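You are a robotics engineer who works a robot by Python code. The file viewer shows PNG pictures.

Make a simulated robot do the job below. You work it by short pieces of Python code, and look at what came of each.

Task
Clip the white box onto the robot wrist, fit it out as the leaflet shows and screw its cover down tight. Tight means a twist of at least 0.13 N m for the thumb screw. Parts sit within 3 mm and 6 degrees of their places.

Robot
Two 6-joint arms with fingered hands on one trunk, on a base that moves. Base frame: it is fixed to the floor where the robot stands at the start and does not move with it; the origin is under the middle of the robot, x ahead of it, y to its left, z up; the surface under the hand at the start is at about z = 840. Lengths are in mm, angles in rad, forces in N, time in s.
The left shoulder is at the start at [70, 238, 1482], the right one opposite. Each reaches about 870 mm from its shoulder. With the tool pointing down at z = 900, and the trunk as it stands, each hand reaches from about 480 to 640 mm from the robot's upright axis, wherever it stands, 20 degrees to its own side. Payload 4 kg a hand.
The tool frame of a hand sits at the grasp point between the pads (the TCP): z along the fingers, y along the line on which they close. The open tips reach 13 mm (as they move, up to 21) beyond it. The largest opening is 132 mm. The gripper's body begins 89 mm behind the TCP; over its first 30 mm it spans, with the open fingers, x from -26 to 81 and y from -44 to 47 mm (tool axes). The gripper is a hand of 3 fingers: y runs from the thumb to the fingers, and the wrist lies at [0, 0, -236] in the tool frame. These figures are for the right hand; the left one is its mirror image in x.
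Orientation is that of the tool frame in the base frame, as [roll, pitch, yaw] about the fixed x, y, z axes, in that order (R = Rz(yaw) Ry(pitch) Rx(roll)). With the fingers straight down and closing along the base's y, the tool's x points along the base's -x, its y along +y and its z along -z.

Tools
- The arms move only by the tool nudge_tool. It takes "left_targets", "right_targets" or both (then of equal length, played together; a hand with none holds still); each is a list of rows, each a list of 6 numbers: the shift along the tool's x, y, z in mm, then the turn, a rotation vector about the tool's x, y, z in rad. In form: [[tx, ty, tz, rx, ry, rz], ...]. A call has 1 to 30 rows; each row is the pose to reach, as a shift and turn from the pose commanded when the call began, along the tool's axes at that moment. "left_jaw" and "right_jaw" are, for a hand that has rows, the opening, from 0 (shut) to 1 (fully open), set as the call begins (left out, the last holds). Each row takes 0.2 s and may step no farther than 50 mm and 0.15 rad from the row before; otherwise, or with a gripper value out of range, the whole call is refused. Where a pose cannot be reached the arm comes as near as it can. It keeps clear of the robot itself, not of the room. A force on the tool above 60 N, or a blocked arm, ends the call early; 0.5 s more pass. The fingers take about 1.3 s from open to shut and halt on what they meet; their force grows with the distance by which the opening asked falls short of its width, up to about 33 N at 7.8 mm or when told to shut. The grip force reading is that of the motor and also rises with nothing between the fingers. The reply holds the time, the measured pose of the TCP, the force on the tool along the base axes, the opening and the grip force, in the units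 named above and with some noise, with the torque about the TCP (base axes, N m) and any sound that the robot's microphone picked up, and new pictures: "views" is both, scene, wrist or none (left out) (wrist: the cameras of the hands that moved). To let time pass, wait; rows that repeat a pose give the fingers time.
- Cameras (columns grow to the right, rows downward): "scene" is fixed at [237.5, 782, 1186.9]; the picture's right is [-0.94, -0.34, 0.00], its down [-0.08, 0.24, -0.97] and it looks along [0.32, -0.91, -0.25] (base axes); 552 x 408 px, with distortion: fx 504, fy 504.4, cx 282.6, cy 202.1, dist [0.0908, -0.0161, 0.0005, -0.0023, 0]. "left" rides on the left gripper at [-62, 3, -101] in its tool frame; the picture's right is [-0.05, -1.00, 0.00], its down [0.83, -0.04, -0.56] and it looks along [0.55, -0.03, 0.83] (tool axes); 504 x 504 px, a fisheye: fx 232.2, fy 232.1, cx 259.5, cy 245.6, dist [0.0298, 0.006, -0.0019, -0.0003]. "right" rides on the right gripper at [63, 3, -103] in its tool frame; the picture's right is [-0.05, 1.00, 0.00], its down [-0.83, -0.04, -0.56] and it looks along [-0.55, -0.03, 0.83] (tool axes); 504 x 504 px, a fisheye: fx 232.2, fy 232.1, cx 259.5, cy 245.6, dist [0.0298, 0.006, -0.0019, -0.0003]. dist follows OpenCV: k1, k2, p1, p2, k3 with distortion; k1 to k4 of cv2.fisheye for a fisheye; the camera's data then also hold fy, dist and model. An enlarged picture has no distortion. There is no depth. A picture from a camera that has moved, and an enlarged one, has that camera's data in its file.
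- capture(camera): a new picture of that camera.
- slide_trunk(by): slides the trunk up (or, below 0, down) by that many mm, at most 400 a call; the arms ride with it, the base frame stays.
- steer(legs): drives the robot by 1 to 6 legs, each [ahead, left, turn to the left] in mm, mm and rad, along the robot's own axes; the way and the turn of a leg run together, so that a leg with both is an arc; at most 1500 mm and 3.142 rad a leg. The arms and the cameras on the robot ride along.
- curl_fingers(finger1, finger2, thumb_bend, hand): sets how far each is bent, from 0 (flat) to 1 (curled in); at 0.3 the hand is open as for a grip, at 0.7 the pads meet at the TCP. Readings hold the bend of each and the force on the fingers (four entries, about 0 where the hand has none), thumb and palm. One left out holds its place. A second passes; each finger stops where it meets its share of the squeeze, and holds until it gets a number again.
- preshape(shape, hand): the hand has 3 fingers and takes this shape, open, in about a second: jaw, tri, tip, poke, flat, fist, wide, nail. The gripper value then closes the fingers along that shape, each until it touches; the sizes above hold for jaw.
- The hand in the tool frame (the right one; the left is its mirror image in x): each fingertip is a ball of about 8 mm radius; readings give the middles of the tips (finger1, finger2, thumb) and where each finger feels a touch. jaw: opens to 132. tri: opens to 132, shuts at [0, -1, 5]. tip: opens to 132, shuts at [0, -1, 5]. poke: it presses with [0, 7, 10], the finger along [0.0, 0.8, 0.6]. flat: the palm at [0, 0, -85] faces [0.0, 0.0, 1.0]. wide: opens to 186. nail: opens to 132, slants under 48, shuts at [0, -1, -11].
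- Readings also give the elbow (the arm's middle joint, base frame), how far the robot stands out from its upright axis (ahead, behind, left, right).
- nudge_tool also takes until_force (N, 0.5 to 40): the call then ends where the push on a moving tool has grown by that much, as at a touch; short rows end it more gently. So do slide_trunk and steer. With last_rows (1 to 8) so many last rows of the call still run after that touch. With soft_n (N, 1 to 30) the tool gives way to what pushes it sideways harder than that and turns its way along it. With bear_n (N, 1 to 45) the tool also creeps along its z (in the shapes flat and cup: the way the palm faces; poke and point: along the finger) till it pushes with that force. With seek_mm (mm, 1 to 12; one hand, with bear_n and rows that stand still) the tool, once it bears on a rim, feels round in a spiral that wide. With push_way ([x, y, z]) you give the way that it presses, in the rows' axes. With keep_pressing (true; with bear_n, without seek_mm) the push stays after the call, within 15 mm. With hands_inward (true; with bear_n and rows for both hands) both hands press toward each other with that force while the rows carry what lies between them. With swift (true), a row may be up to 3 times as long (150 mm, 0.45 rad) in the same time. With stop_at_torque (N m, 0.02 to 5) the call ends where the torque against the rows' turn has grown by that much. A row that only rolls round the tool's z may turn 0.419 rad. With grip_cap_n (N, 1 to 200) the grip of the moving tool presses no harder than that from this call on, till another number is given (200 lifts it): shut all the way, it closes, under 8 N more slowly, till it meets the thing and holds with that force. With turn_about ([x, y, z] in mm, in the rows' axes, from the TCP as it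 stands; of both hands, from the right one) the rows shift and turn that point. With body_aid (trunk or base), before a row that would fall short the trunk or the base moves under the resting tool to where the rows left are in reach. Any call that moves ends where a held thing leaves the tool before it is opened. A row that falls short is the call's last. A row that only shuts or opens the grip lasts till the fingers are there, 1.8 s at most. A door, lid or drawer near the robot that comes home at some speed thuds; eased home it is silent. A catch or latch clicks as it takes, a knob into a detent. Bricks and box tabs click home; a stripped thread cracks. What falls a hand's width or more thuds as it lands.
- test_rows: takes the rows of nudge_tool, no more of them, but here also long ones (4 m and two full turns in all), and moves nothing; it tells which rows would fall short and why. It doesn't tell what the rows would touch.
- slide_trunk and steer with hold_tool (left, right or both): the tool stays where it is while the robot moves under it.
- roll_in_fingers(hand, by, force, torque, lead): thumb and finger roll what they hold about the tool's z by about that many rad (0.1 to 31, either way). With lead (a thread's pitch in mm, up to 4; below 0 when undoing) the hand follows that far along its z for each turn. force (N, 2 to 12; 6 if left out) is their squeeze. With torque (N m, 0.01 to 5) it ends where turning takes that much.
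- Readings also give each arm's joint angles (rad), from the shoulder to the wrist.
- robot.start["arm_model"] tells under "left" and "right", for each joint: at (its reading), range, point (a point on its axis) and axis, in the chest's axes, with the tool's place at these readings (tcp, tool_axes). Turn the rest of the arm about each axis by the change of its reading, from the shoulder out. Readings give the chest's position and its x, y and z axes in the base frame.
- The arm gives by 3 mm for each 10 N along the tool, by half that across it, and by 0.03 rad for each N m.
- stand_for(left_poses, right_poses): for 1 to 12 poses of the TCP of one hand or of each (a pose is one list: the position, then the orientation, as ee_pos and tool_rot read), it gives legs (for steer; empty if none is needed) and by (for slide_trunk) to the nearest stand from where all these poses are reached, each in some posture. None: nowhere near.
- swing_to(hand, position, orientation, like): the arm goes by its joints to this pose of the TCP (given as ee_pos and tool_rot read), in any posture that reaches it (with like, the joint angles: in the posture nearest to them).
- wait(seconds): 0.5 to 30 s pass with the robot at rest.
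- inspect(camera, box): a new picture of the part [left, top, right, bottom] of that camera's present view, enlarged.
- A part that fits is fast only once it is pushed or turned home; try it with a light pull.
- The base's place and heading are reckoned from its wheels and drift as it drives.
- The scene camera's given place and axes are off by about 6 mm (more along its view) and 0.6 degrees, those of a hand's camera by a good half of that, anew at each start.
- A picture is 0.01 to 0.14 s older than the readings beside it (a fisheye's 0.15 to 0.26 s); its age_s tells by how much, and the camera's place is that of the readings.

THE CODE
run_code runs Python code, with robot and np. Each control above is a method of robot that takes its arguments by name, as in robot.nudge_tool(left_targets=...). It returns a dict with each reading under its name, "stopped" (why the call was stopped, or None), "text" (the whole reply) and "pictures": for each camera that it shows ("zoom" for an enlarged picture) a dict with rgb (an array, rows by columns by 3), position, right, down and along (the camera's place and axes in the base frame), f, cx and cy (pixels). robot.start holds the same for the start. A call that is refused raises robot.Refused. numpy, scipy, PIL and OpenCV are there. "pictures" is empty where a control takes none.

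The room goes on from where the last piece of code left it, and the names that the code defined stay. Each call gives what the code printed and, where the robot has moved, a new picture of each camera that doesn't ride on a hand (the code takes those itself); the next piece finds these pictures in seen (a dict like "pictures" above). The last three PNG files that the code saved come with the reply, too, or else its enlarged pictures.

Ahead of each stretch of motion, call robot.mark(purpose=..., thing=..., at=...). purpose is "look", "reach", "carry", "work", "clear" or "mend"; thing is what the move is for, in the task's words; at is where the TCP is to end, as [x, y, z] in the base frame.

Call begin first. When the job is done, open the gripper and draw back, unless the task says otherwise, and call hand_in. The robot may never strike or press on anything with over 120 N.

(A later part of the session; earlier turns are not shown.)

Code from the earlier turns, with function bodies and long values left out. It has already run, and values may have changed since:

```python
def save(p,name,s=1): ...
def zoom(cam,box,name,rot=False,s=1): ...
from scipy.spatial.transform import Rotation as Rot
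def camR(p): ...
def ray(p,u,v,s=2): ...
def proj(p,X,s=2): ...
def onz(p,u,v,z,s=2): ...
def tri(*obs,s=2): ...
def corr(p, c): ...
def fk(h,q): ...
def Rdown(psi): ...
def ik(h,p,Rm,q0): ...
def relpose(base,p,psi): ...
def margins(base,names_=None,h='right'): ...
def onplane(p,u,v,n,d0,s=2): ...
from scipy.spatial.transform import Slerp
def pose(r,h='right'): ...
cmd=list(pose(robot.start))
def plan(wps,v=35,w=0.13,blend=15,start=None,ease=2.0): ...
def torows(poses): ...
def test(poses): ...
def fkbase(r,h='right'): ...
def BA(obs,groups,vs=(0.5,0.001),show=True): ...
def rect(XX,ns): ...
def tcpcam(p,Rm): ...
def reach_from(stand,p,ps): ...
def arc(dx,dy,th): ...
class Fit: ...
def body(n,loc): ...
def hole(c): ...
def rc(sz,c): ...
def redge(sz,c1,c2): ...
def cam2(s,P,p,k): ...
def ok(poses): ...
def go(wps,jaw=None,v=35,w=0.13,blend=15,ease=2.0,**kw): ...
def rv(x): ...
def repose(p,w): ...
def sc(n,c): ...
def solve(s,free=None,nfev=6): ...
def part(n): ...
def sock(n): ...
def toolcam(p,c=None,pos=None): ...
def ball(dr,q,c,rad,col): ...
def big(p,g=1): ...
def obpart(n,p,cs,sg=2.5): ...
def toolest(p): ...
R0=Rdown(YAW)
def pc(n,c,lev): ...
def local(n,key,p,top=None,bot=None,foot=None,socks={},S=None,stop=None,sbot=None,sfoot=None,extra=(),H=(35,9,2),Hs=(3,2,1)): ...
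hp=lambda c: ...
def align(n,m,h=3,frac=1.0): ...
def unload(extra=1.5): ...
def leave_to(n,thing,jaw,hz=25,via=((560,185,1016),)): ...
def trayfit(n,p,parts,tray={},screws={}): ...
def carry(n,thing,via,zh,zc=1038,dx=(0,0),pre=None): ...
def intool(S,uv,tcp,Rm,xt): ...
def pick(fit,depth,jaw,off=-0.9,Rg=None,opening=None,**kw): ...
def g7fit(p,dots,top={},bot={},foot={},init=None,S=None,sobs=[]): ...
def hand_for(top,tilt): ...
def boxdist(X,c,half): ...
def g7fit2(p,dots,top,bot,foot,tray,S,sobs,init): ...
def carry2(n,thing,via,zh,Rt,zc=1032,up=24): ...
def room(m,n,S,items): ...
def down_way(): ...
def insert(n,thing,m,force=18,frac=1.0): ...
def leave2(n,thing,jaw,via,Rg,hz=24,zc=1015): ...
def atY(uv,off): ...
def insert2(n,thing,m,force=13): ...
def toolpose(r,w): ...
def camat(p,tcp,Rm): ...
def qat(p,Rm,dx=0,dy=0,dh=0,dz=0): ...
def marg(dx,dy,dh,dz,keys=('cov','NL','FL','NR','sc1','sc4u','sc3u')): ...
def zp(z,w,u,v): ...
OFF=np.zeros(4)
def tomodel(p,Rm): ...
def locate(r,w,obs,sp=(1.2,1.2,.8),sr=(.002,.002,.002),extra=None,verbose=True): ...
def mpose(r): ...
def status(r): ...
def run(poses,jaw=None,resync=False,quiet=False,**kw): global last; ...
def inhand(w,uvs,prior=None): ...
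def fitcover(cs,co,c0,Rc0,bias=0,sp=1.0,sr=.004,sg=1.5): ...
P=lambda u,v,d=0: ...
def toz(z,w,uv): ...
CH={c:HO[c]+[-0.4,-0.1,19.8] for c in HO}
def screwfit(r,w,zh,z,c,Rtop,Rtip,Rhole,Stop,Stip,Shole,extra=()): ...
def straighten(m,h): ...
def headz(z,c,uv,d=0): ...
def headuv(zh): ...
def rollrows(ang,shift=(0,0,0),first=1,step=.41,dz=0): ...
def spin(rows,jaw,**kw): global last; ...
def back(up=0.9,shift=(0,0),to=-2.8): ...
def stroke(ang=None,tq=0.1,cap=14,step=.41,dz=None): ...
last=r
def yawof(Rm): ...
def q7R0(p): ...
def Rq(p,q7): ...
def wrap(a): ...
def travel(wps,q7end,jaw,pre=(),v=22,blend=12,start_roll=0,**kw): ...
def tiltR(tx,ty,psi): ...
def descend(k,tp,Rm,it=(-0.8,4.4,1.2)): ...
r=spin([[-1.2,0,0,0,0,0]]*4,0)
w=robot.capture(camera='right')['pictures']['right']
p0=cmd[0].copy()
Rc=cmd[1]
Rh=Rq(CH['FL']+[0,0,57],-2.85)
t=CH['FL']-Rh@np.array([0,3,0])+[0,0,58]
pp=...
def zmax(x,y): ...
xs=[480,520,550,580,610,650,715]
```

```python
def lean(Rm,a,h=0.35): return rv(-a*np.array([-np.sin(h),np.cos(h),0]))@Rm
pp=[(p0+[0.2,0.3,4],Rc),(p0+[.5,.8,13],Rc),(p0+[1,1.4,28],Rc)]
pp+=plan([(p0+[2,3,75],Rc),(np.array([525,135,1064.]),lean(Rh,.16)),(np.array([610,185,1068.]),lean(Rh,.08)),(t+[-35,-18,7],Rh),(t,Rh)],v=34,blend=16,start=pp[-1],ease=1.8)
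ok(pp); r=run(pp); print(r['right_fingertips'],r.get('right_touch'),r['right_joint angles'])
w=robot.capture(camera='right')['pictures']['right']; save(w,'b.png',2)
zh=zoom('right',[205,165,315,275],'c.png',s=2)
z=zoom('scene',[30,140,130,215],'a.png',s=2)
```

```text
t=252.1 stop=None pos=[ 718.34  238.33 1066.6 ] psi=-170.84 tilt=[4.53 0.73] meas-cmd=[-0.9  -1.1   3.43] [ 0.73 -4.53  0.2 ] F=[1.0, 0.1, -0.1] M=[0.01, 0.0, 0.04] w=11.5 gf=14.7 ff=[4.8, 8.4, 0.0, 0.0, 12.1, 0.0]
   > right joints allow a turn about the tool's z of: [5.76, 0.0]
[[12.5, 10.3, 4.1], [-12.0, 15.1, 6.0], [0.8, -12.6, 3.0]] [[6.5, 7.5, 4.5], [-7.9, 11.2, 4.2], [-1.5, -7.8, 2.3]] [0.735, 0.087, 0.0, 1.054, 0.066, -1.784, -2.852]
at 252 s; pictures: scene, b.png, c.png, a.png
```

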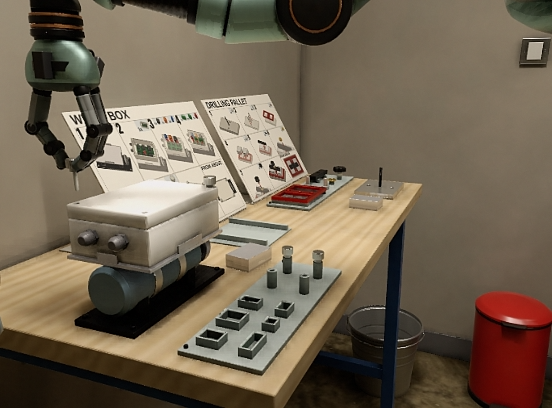

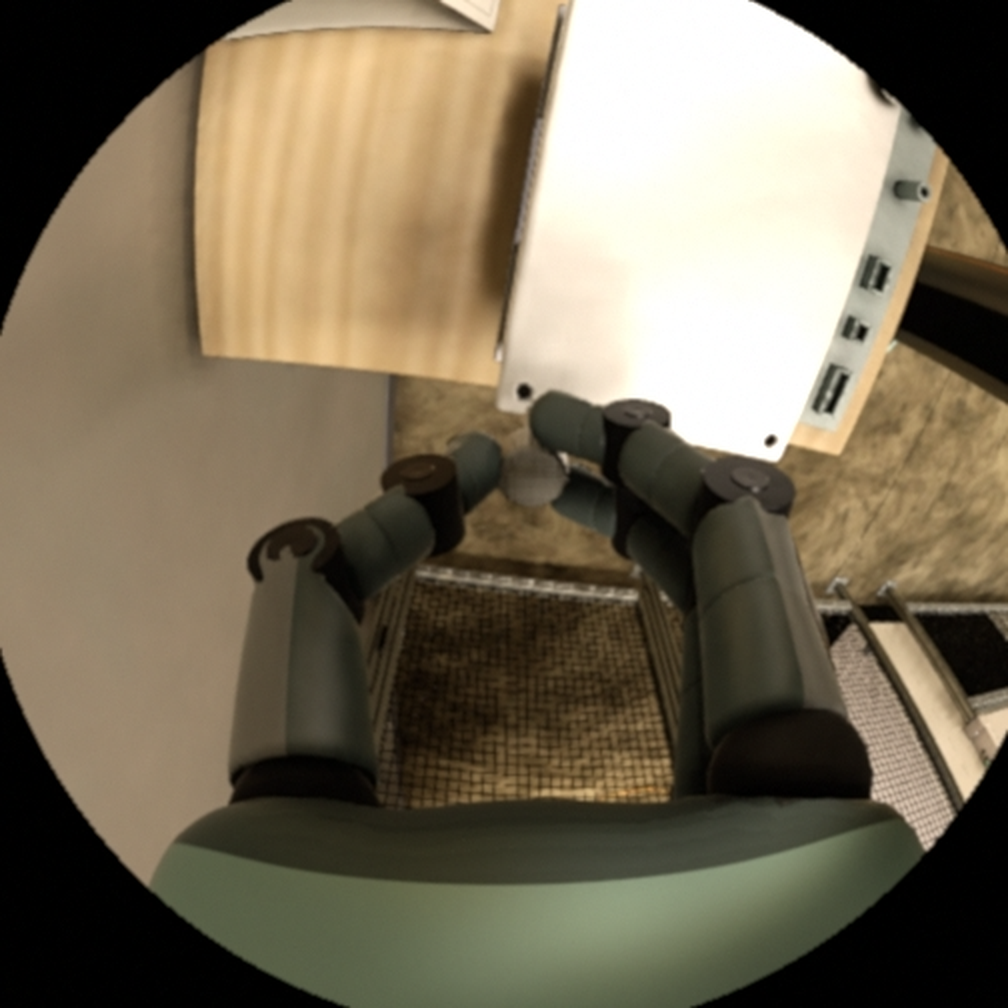

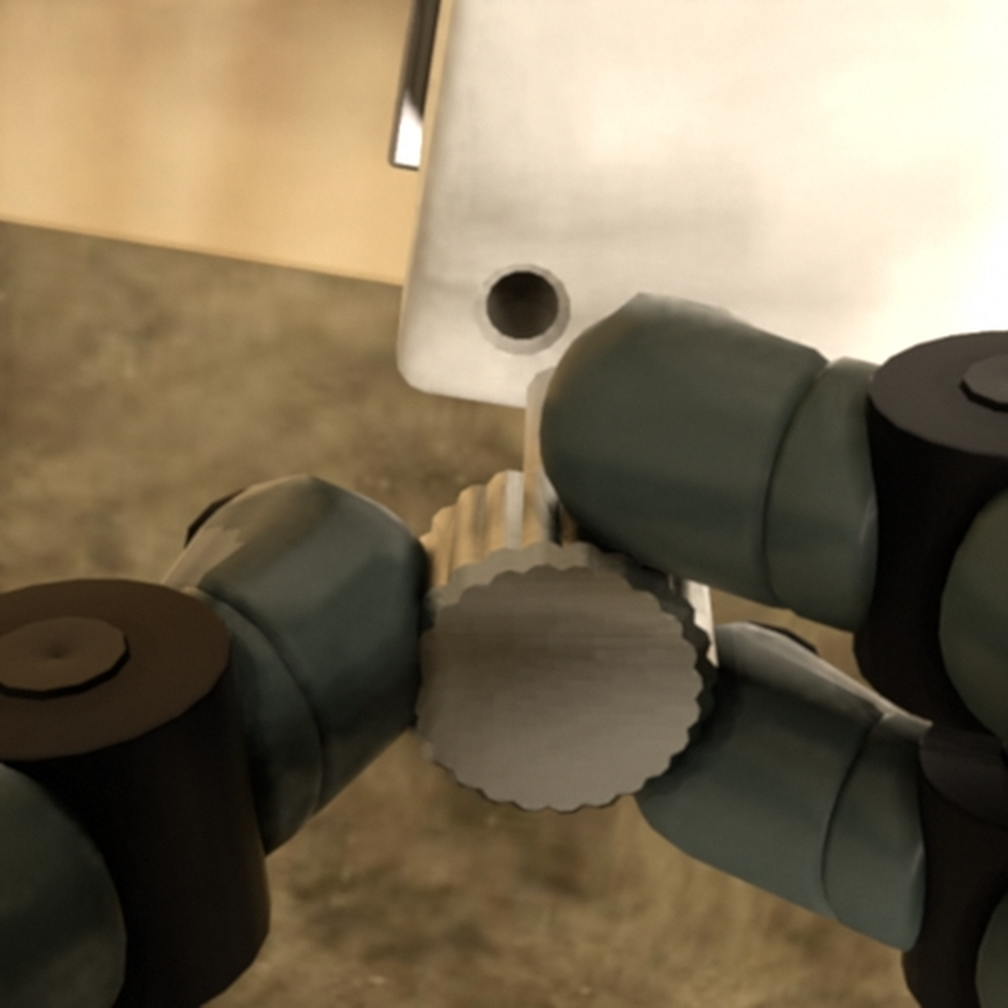

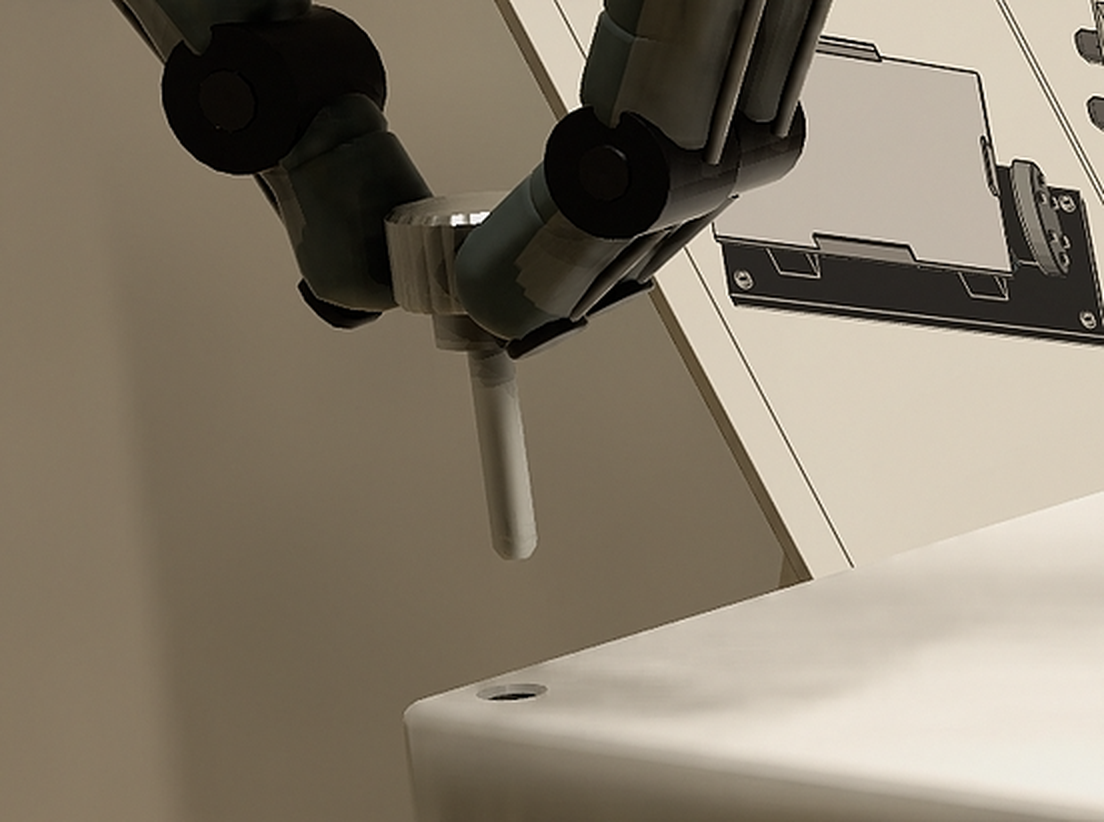

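```python
m=screwfit(r,w,zh,z,'FL',(560,688),(558,395),(524,309),(468,208),(517,555),(512,692),extra=[(CH['NL'],(770,440))])
cmd[0]=m['tcp'].copy(); t,Rn=straighten(m,3)
pp=plan([(t,Rn)],v=7,w=.03,ease=1); ok(pp)
r=run(pp); w=robot.capture(camera='right')['pictures']['right']
zh=zoom('right',[205,165,315,275],'c.png',s=2)
z=zoom('scene',[30,140,130,215],'a.png',s=2)
```

```text
res [-1.   0.9  0.5 -0.8  0.6 -0.8  1.   0.5  1.5 -0.6 -0.4  0.9] dx [ 0.53 -2.94  1.68] bias [3.82 1.32]
tip-hole [-2.58 -0.13 17.44] axis [26.87 15.45] L 43.4709165701755 top in tool [-4.61  2.79  2.29] tcp [ 718.34  235.39 1068.36]
t=253.4 stop=None pos=[ 719.34  240.13 1051.9 ] psi=-170.87 tilt=[27.97 18.68] meas-cmd=[-0.35  5.32 -2.06] [ 3.23 -1.1   0.02] F=[-0.1, 0.3, -0.2] M=[0.0, -0.02, -0.05] w=11.5 gf=14.9 ff=[4.8, 8.3, 0.1, 0.1, 12.1, 0.0]
   > right joints allow a turn about the tool's z of: [5.76, 0.0]
at 253 s; pictures: scene, c.png, a.png
```

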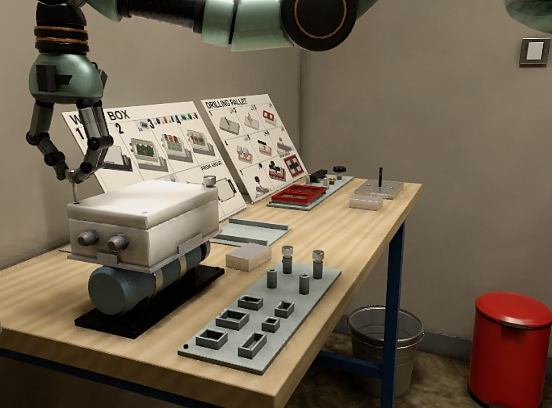

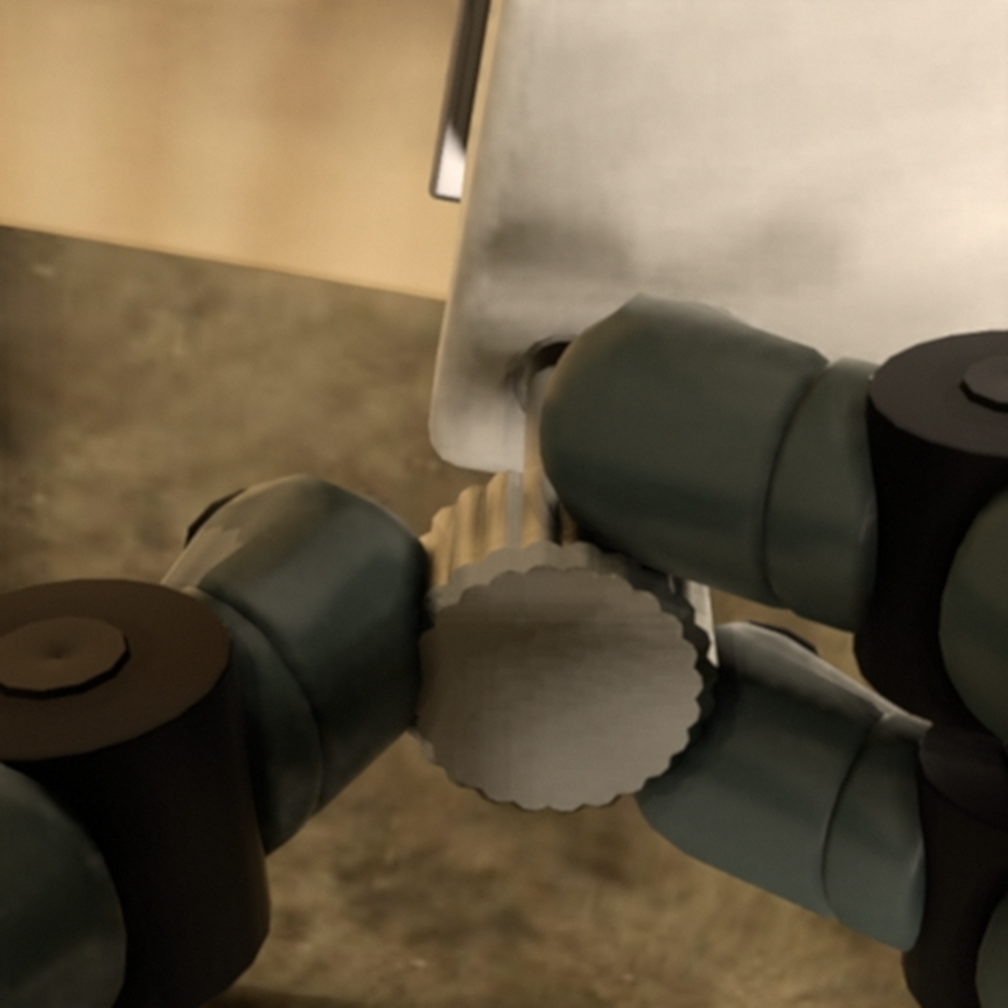

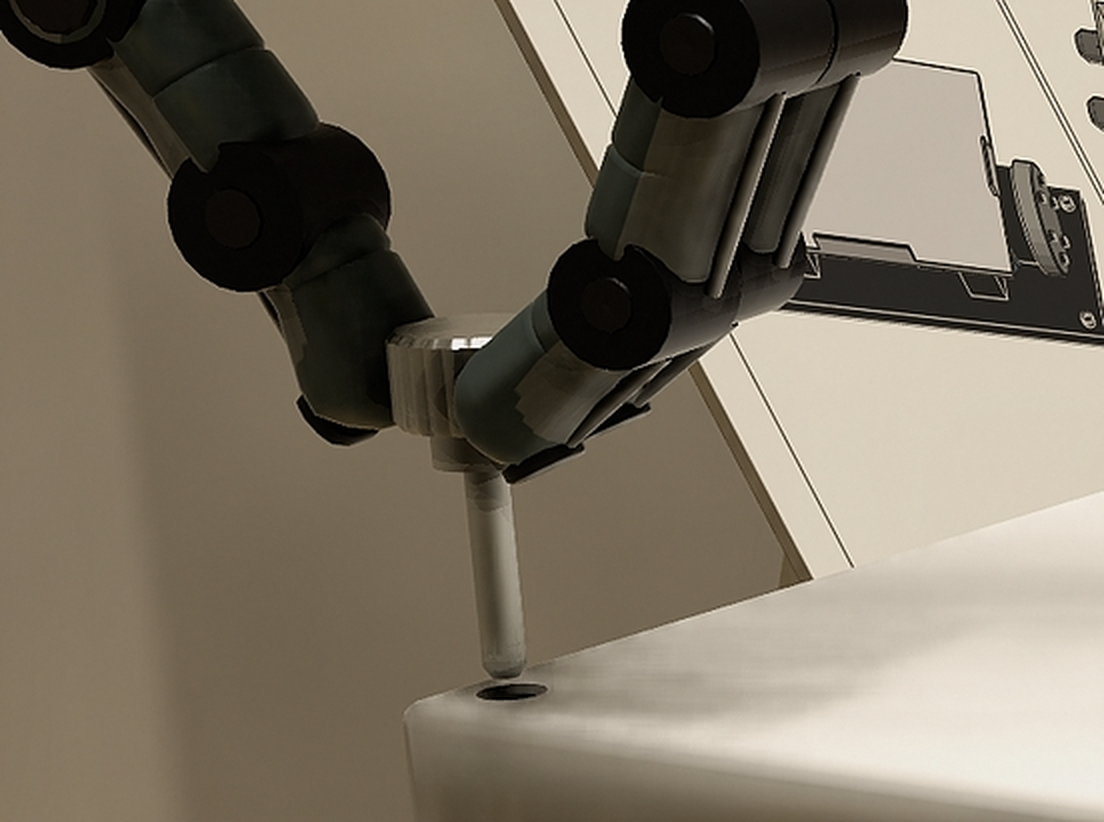

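```python
m=screwfit(r,w,zh,z,'FL',(560,688),(558,395),(555,385),(471,331),(505,675),(512,692))
```

```text
res [-1.8  1.5 -1.1  0.3  2.4 -1.8  2.8 -0.2  0.7  1.1] dx [ 0.17 -4.19  1.01] bias [3.82 1.32]
tip-hole [0.36 0.35 2.01] axis [-4.06 -8.26] L 43.477578853583466 top in tool [-4.65  2.68  2.21] tcp [ 719.78  234.75 1052.89]
at 253 s; pictures: none, as the robot has not moved
```

```python
OFF[:3]=[0.7,0.6,0.2]
m=screwfit(r,w,zh,z,'FL',(560,688),(558,395),(555,385),(471,331),(505,675),(512,692))
def insert(m,Rn):
    cmd[0]=m['tcp'].copy(); t=m['tcp']+np.r_[(m['H']-m['tip'])[:2],0]; h0=m['tip'][2]-m['H'][2]
    pp=[(t-[0,0,h0+d],Rn) for d in (0,3,8,13,18,21,23,25,26.5)]
    r=run(pp,until_force=3); print(r['right_fingertips'],r.get('right_touch')); return r
r=insert(m,Rn); w=robot.capture(camera='right')['pictures']['right']
zh=zoom('right',[205,165,315,275],'c.png',s=2)
z=zoom('scene',[30,140,130,215],'a.png',s=2)
```

```text
res [-1.7  1.4 -1.1  0.3  2.4 -1.7  2.6 -0.3  0.7  1.1] dx [-0.6  -2.52  1.25] bias [3.82 1.32]
tip-hole [0.37 0.34 2.02] axis [-4.79 -6.52] L 43.493473582717456 top in tool [-5.04  2.69  2.84] tcp [ 719.82  234.42 1053.53]
t=255.8 stop=stopped in row 9 (right hand): the force on the tool changed by as much as was asked; the commanded pose now lies on the row's line, as far along as the tool got pos=[ 719.94  237.73 1026.5 ] psi=-170.87 tilt=[27.97 18.68] meas-cmd=[0.49 3.65 1.49] [ 3.23 -1.1   0.02] F=[-1.8, 0.4, 0.4] M=[0.02, 0.02, -0.02] w=12.1 gf=15.3 ff=[5.1, 10.0, 0.0, 0.0, 12.2, 0.1]
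   > right joints allow a turn about the tool's z of: [5.76, 0.0]
   > stopped in row 9 (right hand): the force on the tool changed by as much as was asked; the commanded pose now lies on the row's line, as far along as the tool got
[[12.5, 10.3, 4.1], [-12.0, 15.1, 6.0], [0.8, -12.6, 3.0]] [[7.4, 6.4, 4.4], [-7.7, 10.4, 5.4], [-1.3, -6.4, 3.3]]
at 256 s; pictures: scene, c.png, a.png
```

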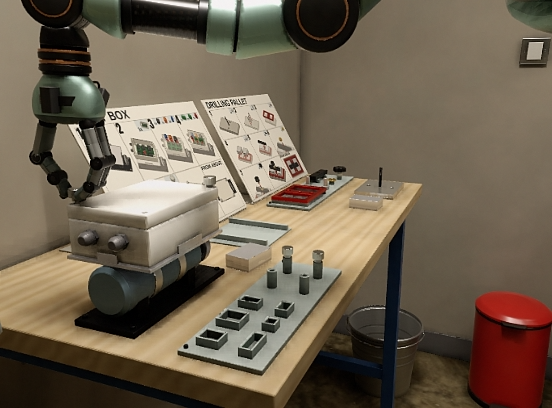

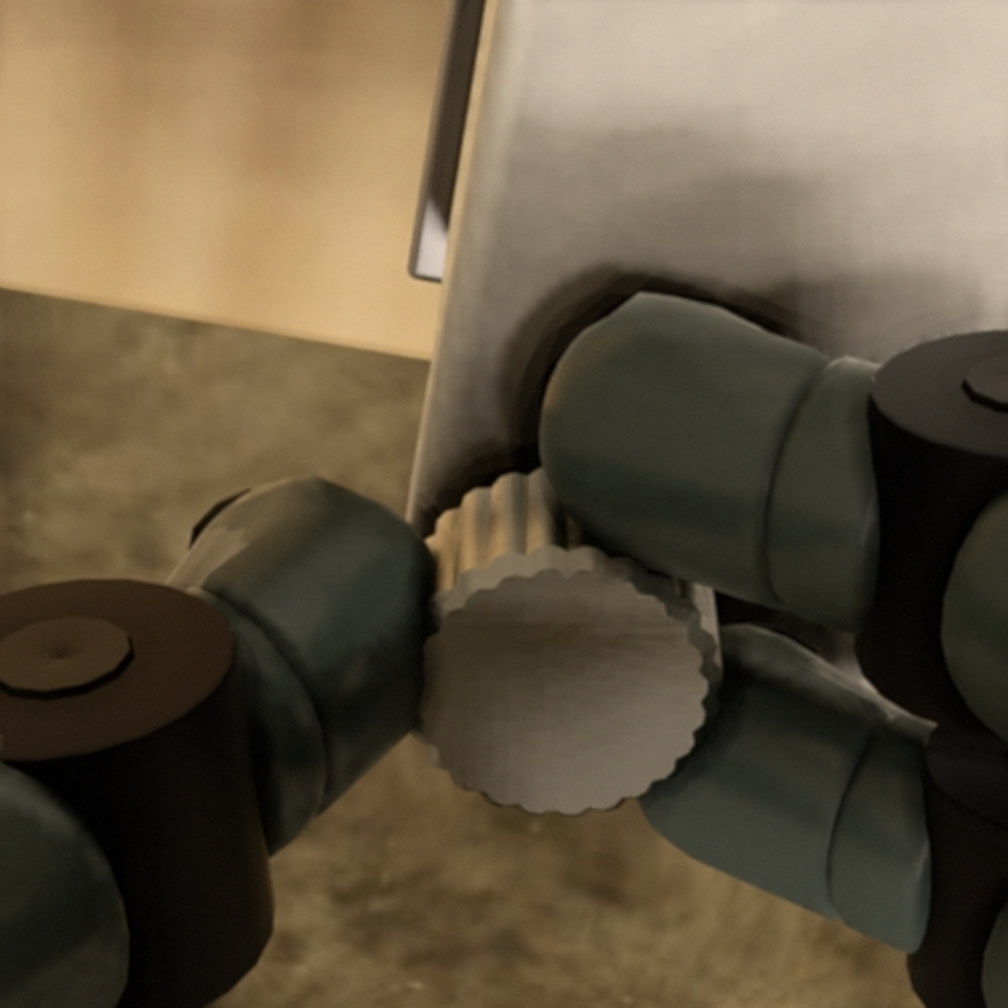

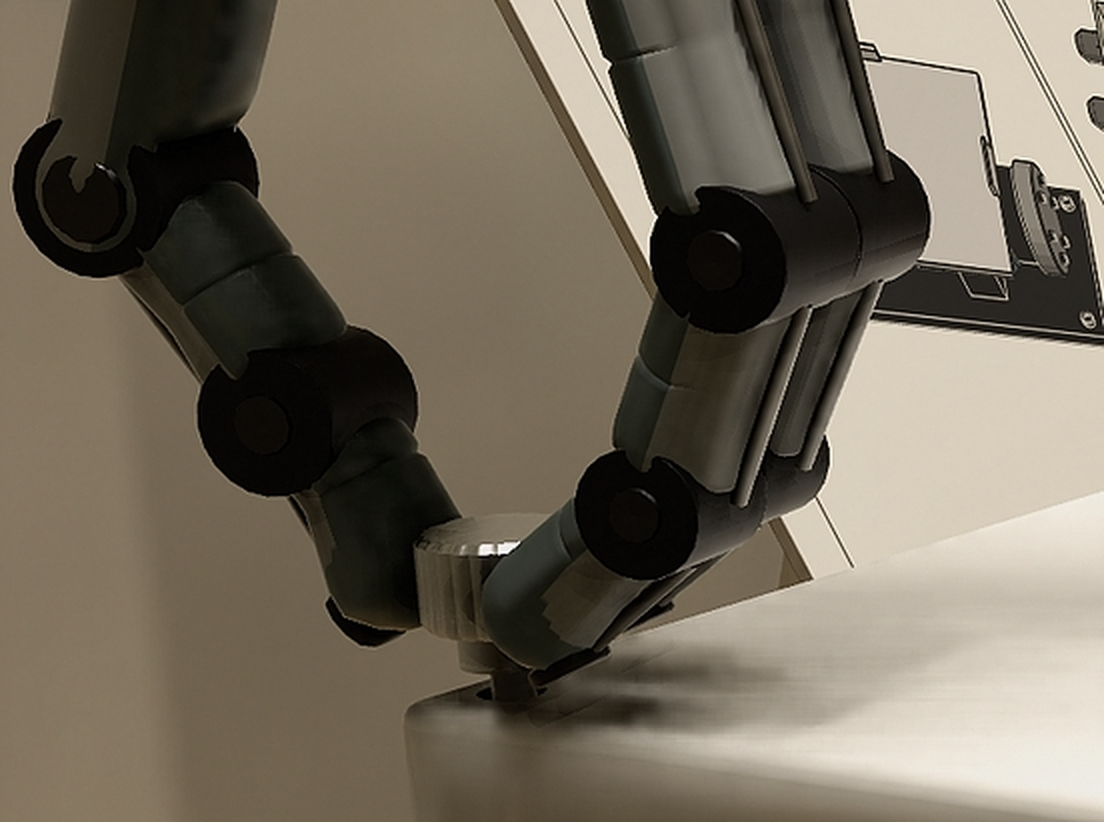

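```python
def headtool(w,zh,uv,zt):
    q=camat(w,np.zeros(3),np.eye(3)); return onz(q,*zp(zh,w,*uv),zt)
print(headtool(w,zh,(510,649),1.8))
print(headz(z,'FL',(497,534)),headz(z,'FL',(512,692)))
def recentre(r,w,zh,uv,c,topz,zt=1027.2):
    tp,Rm=tomodel(*toolpose(r,w)); Rm=Slerp([0,1],Rot.from_matrix([Rm,cmd[1]]))(.5).as_matrix()
    e=headtool(w,zh,uv,tp[2]-topz)-[-1.1,0,0]; hd=tp+Rm@e; print('head in tool',e,'world',hd,CH[c])
    Rl=Rdown(yawof(Rm)); t=np.r_[hd[:2],zt]-0.3*Rl[:,1]; cmd[0]=tp.copy(); cmd[1]=Rm; S_=Slerp([0,1],Rot.from_matrix([Rm,Rl]))
    robot.mark(purpose='work',thing='thumb screw',at=t.round(0).tolist())
    return run([(tp+(t-tp)*f,S_(f).as_matrix()) for f in (.1,.55,1,1)],jaw=22/132)
r=recentre(r,w,zh,(564,691),'FL',1025.9); w=robot.capture(camera='right')['pictures']['right']
zh=zoom('right',[205,165,315,275],'c.png',s=2)
z=zoom('scene',[30,140,130,215],'a.png',s=2)
```

```text
[-1.2  -0.02  1.8 ]
[ 0.26  0.23 20.28] [0.31 0.28 0.21]
head in tool [-2.6   3.15  0.71] world [ 716.23  239.35 1025.84] [ 716.27  238.95 1005.17]
t=257.6 stop=None pos=[ 716.44  238.03 1027.3 ] psi=-170.84 tilt=[ 2.72 -0.57] meas-cmd=[-0.08 -1.36  0.1 ] [-0.57 -2.72  0.08] F=[0.4, 0.1, 0.2] M=[0.04, 0.04, -0.01] w=20.7 gf=0.0 ff=[0.0, 0.0, 0.1, 0.0, 0.4, 0.1]
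   > right joints allow a turn about the tool's z of: [5.76, 0.0]
at 258 s; pictures: scene, c.png, a.png
```

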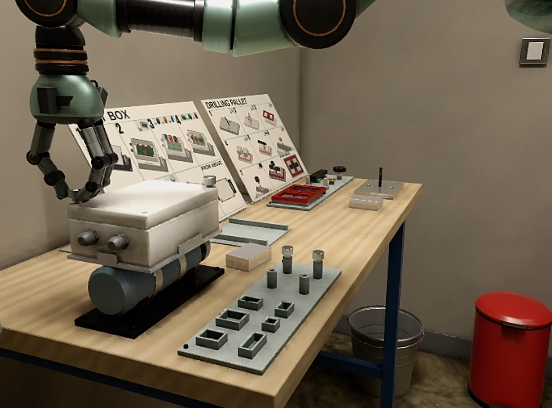

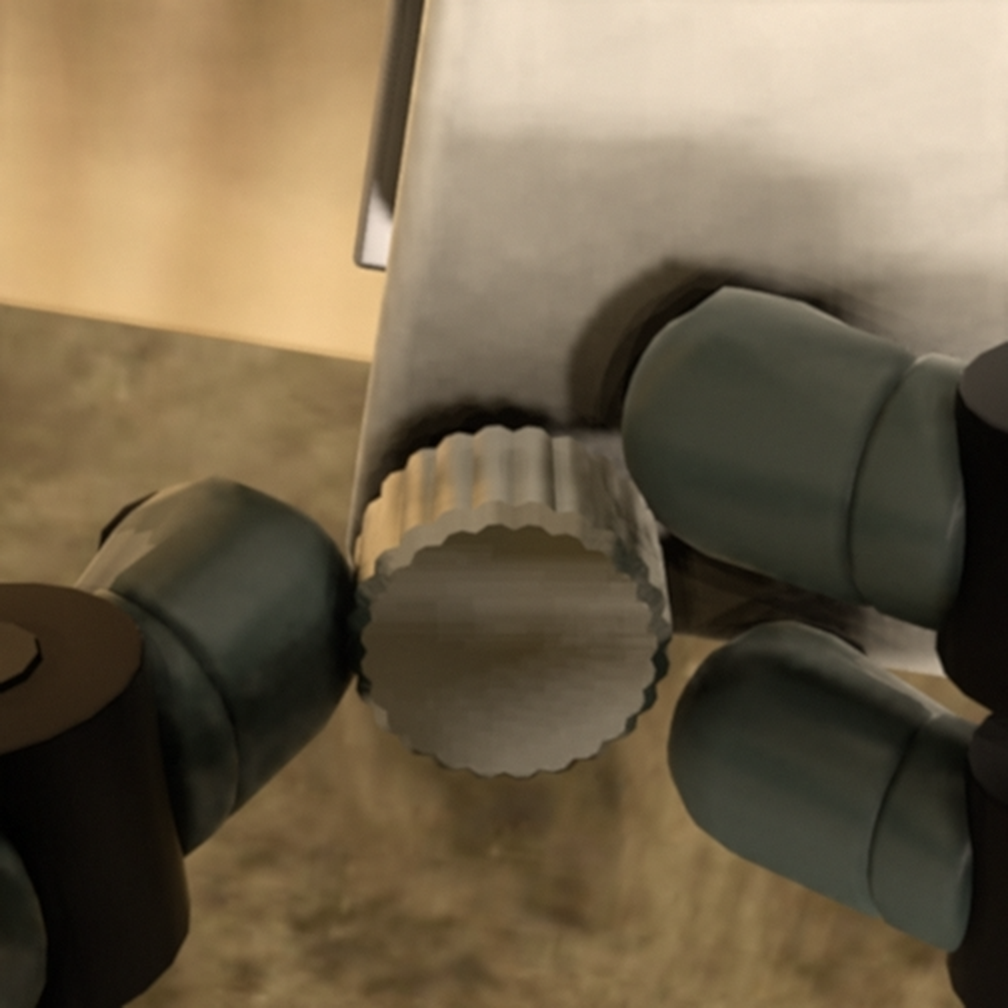

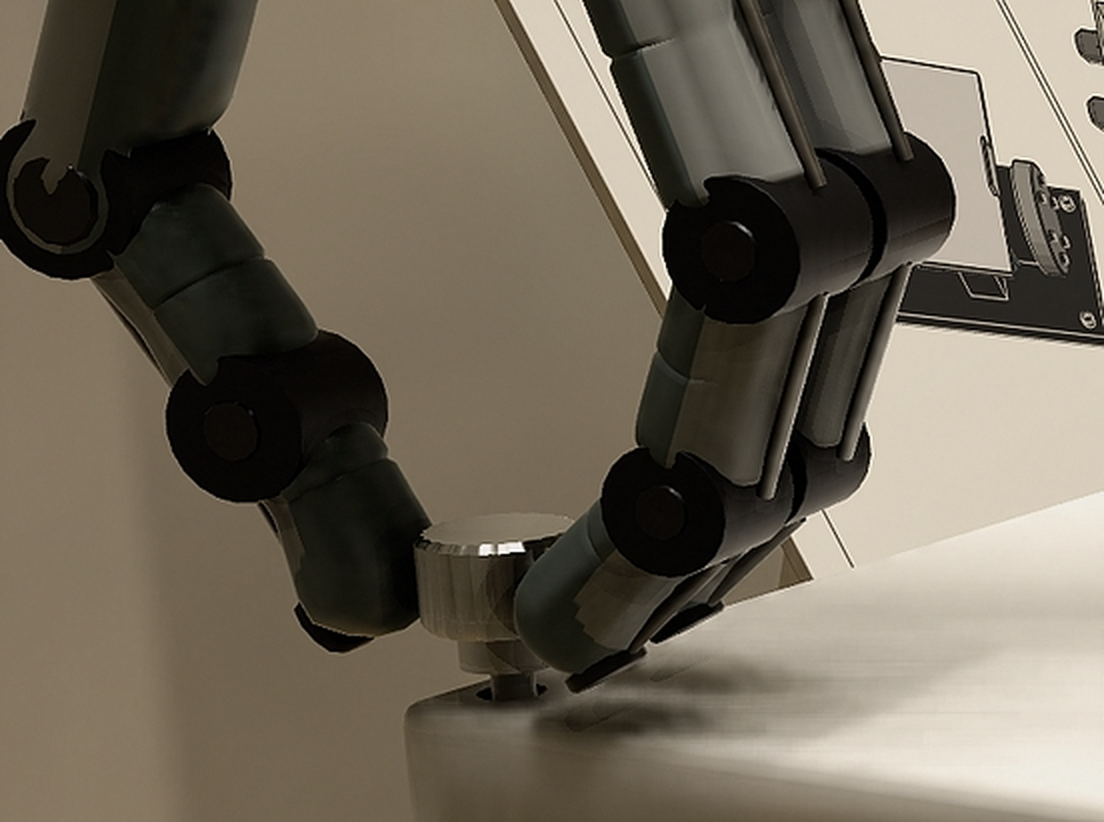

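```python
def back(up=0.9,shift=(0,0),to=-2.86):
    q7=last['right_joint angles'][6]
    return spin(rollrows(to-q7,shift=(shift[0],shift[1],0),dz=-up),25/132)
def stroke(ang=None,tq=0.1,cap=14,step=.41,dz=None):
    q7=last['right_joint angles'][6]; ang=ang or 2.86-q7
    return spin(rollrows(ang,step=step,dz=ang/6.28*0.95 if dz is None else dz),0,grip_cap_n=cap,stop_at_torque=tq)
r=stroke(); z=zoom('scene',[58,178,108,215],'a.png',s=2)
if not r['stopped']:
    back(); r=stroke(); z=zoom('scene',[58,178,108,215],'b.png',s=2)
    w=robot.capture(camera='right')['pictures']['right']; zh=zoom('right',[205,165,315,275],'c.png',s=2)
```

```text
t=262.1 stop=None pos=[ 715.74  238.24 1025.1 ] psi=-138.30 tilt=[ 4.43 -4.09] meas-cmd=[-0.78 -1.16 -1.24] [-4.08 -4.44 -3.11] F=[-0.6, -3.8, -0.3] M=[-0.03, 0.01, -0.01] w=11.0 gf=13.8 ff=[8.0, 6.5, 0.0, 0.0, 10.4, 0.1]
   > right joints allow a turn about the tool's z of: [0.0, -5.76]
   q7 2.864 [[12.5, 9.1, 5.4], [-13.1, 9.0, 5.0], [0.2, -17.6, 3.4]] [[7.1, 6.7, 4.5], [-7.9, 5.1, 5.2], [0.5, -10.7, 3.1]]
t=266.7 stop=None pos=[ 715.84  239.23 1026.9 ] psi=-169.98 tilt=[ 1.11 -2.85] meas-cmd=[-0.68 -0.16 -0.34] [-2.85 -1.1   3.08] F=[0.7, 0.2, -0.5] M=[0.02, -0.02, 0.02] w=26.8 gf=0.1 ff=[0.0, 0.1, 0.0, 0.0, 0.0, 0.0]
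   > right joints allow a turn about the tool's z of: [5.76, 0.0]
   q7 -2.866 [[12.3, 20.8, 5.2], [-12.4, 20.1, 4.8], [0.3, -21.4, 4.3]] None
t=271.1 stop=None pos=[ 715.44  238.84 1025.2 ] psi=-138.36 tilt=[2.02 3.13] meas-cmd=[-1.08 -0.56 -1.17] [ 3.14 -2.02 -2.11] F=[-1.3, 1.2, 0.9] M=[-0.01, 0.01, 0.0] w=12.4 gf=10.3 ff=[4.0, 5.1, 0.0, 0.0, 8.2, 0.1]
   > right joints allow a turn about the tool's z of: [0.0, -5.76]
   q7 2.862 [[11.5, 9.9, 4.4], [-11.5, 9.2, 4.9], [-0.4, -17.3, 3.8]] [[8.2, 5.8, 3.3], [-6.9, 6.7, 5.4], [1.3, -11.2, 3.6]]
at 271 s; pictures: scene, a.png, b.png, c.png
```

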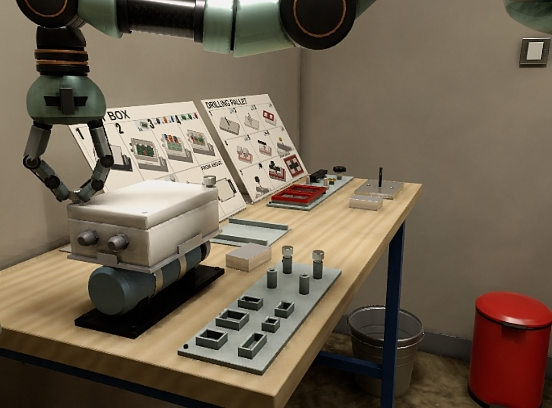

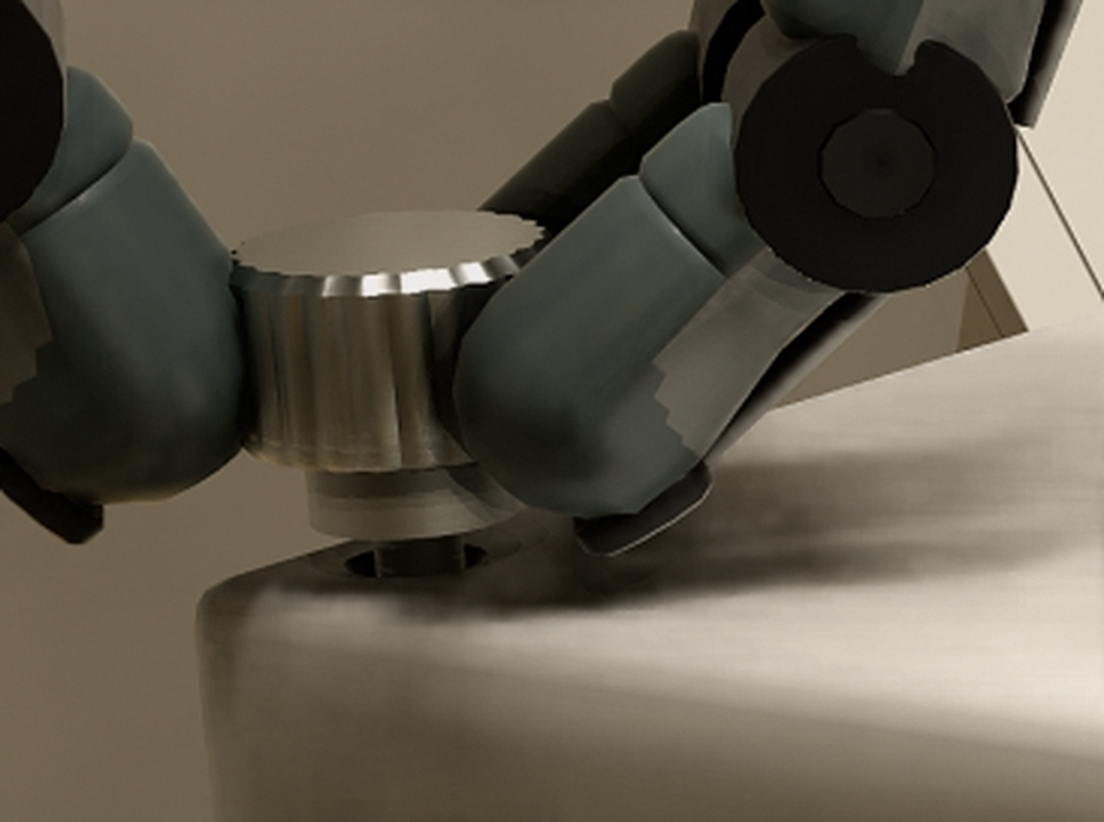

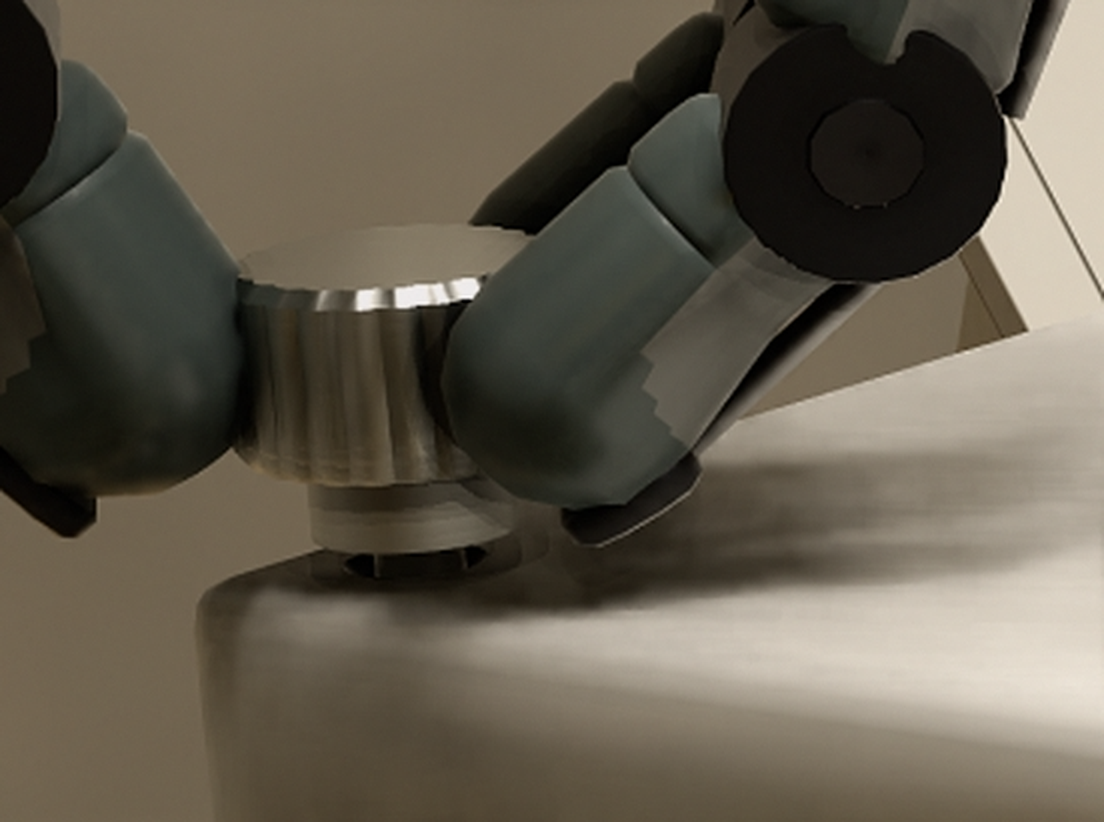

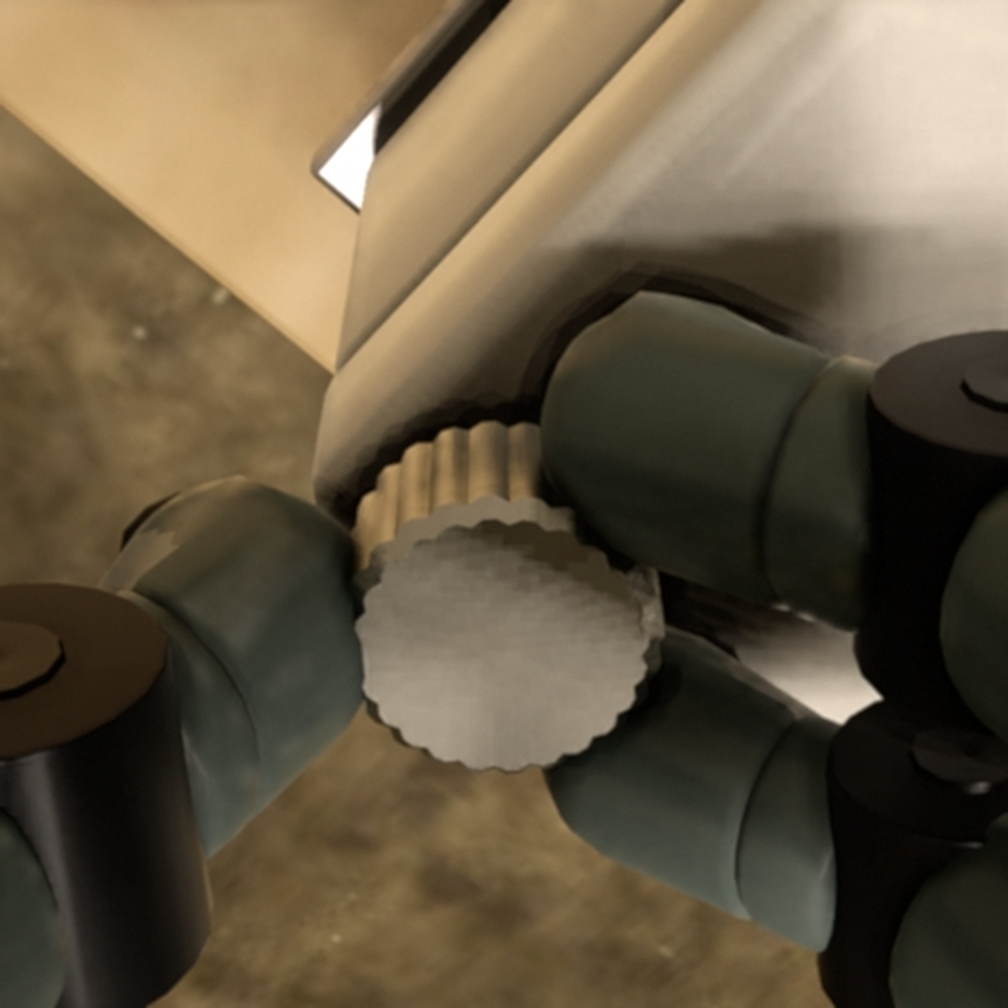

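```python
print(headz(z,'FL',(395,553),6))
for i in range(3):
    back(); r=stroke(tq=0.1,step=.41 if i<2 else .3,cap=15 if i<2 else 18)
    z=zoom('scene',[58,178,108,215],'a.png',s=2)
    if r['stopped']: break
```

```text
[-2.87  5.48  2.21]
t=275.4 stop=None pos=[ 716.04  238.83 1026.8 ] psi=-170.21 tilt=[-2.42  4.66] meas-cmd=[-0.48 -0.56 -0.47] [4.66 2.41 3.08] F=[0.0, 0.1, 0.2] M=[0.02, 0.0, 0.01] w=25.9 gf=0.0 ff=[0.0, 0.0, 0.0, 0.0, 0.0, 0.0]
   > right joints allow a turn about the tool's z of: [5.76, 0.0]
   q7 -2.862 [[12.0, 21.0, 5.9], [-11.6, 20.3, 4.8], [0.3, -21.5, 4.7]] None
t=279.7 stop=None pos=[ 716.04  235.63 1025.3 ] psi=-138.70 tilt=[3.45 3.03] meas-cmd=[-0.49 -3.76 -1.1 ] [ 3.05 -3.44 -8.11] F=[0.0, -2.3, -0.3] M=[-0.01, 0.03, 0.0] w=12.8 gf=15.0 ff=[4.7, 8.3, 0.1, 0.0, 8.7, 0.0]
   > right joints allow a turn about the tool's z of: [0.0, -5.76]
   q7 2.869 [[12.1, 7.8, 4.3], [-12.1, 10.6, 5.0], [0.2, -18.7, 3.1]] [[6.7, 5.0, 3.3], [-8.0, 5.9, 4.9], [-0.2, -10.4, 3.0]]
t=284.0 stop=None pos=[ 714.64  239.84 1026.3 ] psi=-169.76 tilt=[-1.39 -1.27] meas-cmd=[-1.88  0.44 -1.  ] [-1.26  1.39  4.07] F=[-0.2, -1.3, 0.1] M=[0.03, -0.01, 0.0] w=26.1 gf=0.1 ff=[0.1, 0.0, 0.1, 0.1, 0.0, 0.0]
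   > right joints allow a turn about the tool's z of: [5.76, 0.0]
   q7 -2.869 [[12.2, 19.7, 5.7], [-12.1, 20.8, 5.5], [0.3, -21.0, 3.6]] None
t=288.2 stop=None pos=[ 714.24  239.34 1025.8 ] psi=-138.47 tilt=[-1.28 -2.47] meas-cmd=[-2.28 -0.06 -0.64] [-2.47  1.27 -4.11] F=[-1.9, -1.5, -0.5] M=[-0.03, 0.02, -0.01] w=10.1 gf=14.9 ff=[10.6, 6.7, 0.0, 0.1, 13.1, 0.0]
   > right joints allow a turn about the tool's z of: [0.0, -5.76]
   q7 2.866 [[11.9, 9.9, 5.3], [-12.1, 6.8, 4.8], [0.4, -17.1, 4.0]] [[8.3, 5.8, 4.6], [-6.7, 4.4, 4.9], [0.8, -11.1, 4.0]]
t=292.8 stop=None pos=[ 716.94  240.03 1026.2 ] psi=-169.93 tilt=[3.19 2.6 ] meas-cmd=[ 0.42  0.64 -1.14] [ 2.59 -3.19  4.07] F=[0.1, -1.6, -0.3] M=[0.0, 0.03, 0.04] w=27.1 gf=0.1 ff=[0.1, 0.1, 0.0, 0.0, 0.1, 0.1]
   > right joints allow a turn about the tool's z of: [5.76, 0.0]
   q7 -2.868 [[12.0, 21.3, 5.0], [-12.1, 21.2, 5.3], [0.3, -22.6, 3.3]] None
t=297.3 stop=stopped in row 17 (right hand): the torque grew by the amount asked; the commanded pose is now the measured one pos=[ 716.34  239.03 1025.9 ] psi=-53.96 tilt=[0.46 1.07] meas-cmd=[0. 0. 0.] [0. 0. 0.] F=[1.9, 0.0, 0.9] M=[-0.01, -0.02, -0.02] w=10.2 gf=17.7 ff=[11.7, 11.3, 0.1, 0.1, 16.0, 0.1]
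   > right joints allow a turn about the tool's z of: [1.571, -4.363]
   > stopped in row 17 (right hand): the torque grew by the amount asked; the commanded pose is now the measured one
   q7 1.391 [[12.5, 9.1, 4.5], [-11.6, 10.4, 4.6], [0.0, -15.4, 2.7]] [[7.2, 5.8, 4.6], [-8.2, 6.6, 5.2], [-0.9, -9.2, 3.9]]
at 297 s; pictures: scene, a.png
```

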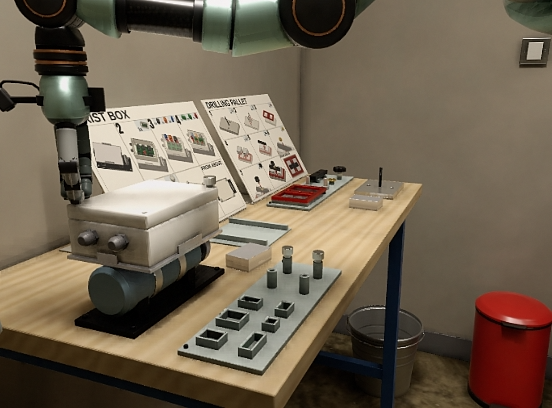

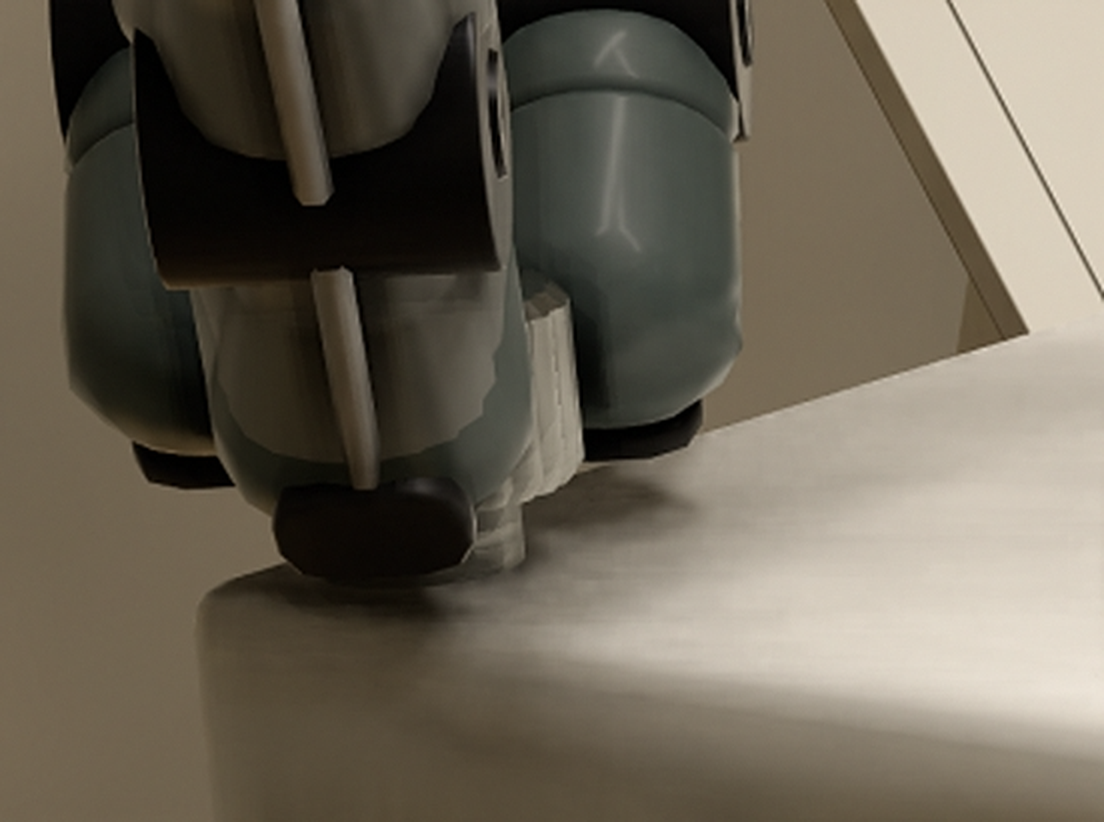

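```python
def tighten(a=0.7,tq=0.27):
    n=int(np.ceil(a/0.11)); rows=[[0,0,0,0,0,float(x)] for x in np.linspace(0,a,n+1)[1:]]
    return spin(rows,0,grip_cap_n=23,stop_at_torque=tq)
r=tighten(0.7)
```

```text
t=300.3 stop=None pos=[ 716.84  239.03 1025.7 ] psi=-93.61 tilt=[9.21 3.02] meas-cmd=[ 0.5 -0.  -0.2] [ 1.91 -8.76  8.01] F=[4.1, 1.6, 0.4] M=[-0.02, 0.01, 0.26] w=10.2 gf=22.9 ff=[24.5, 10.9, 0.1, 0.1, 22.2, 0.1]
   > right joints allow a turn about the tool's z of: [0.873, -5.061]
   q7 2.082 [[12.3, 7.7, 4.6], [-12.1, 10.9, 5.5], [0.0, -14.7, 3.2]] [[7.2, 6.0, 4.4], [-7.1, 8.3, 5.1], [1.1, -10.2, 2.7]]
at 300 s; pictures: scene
```

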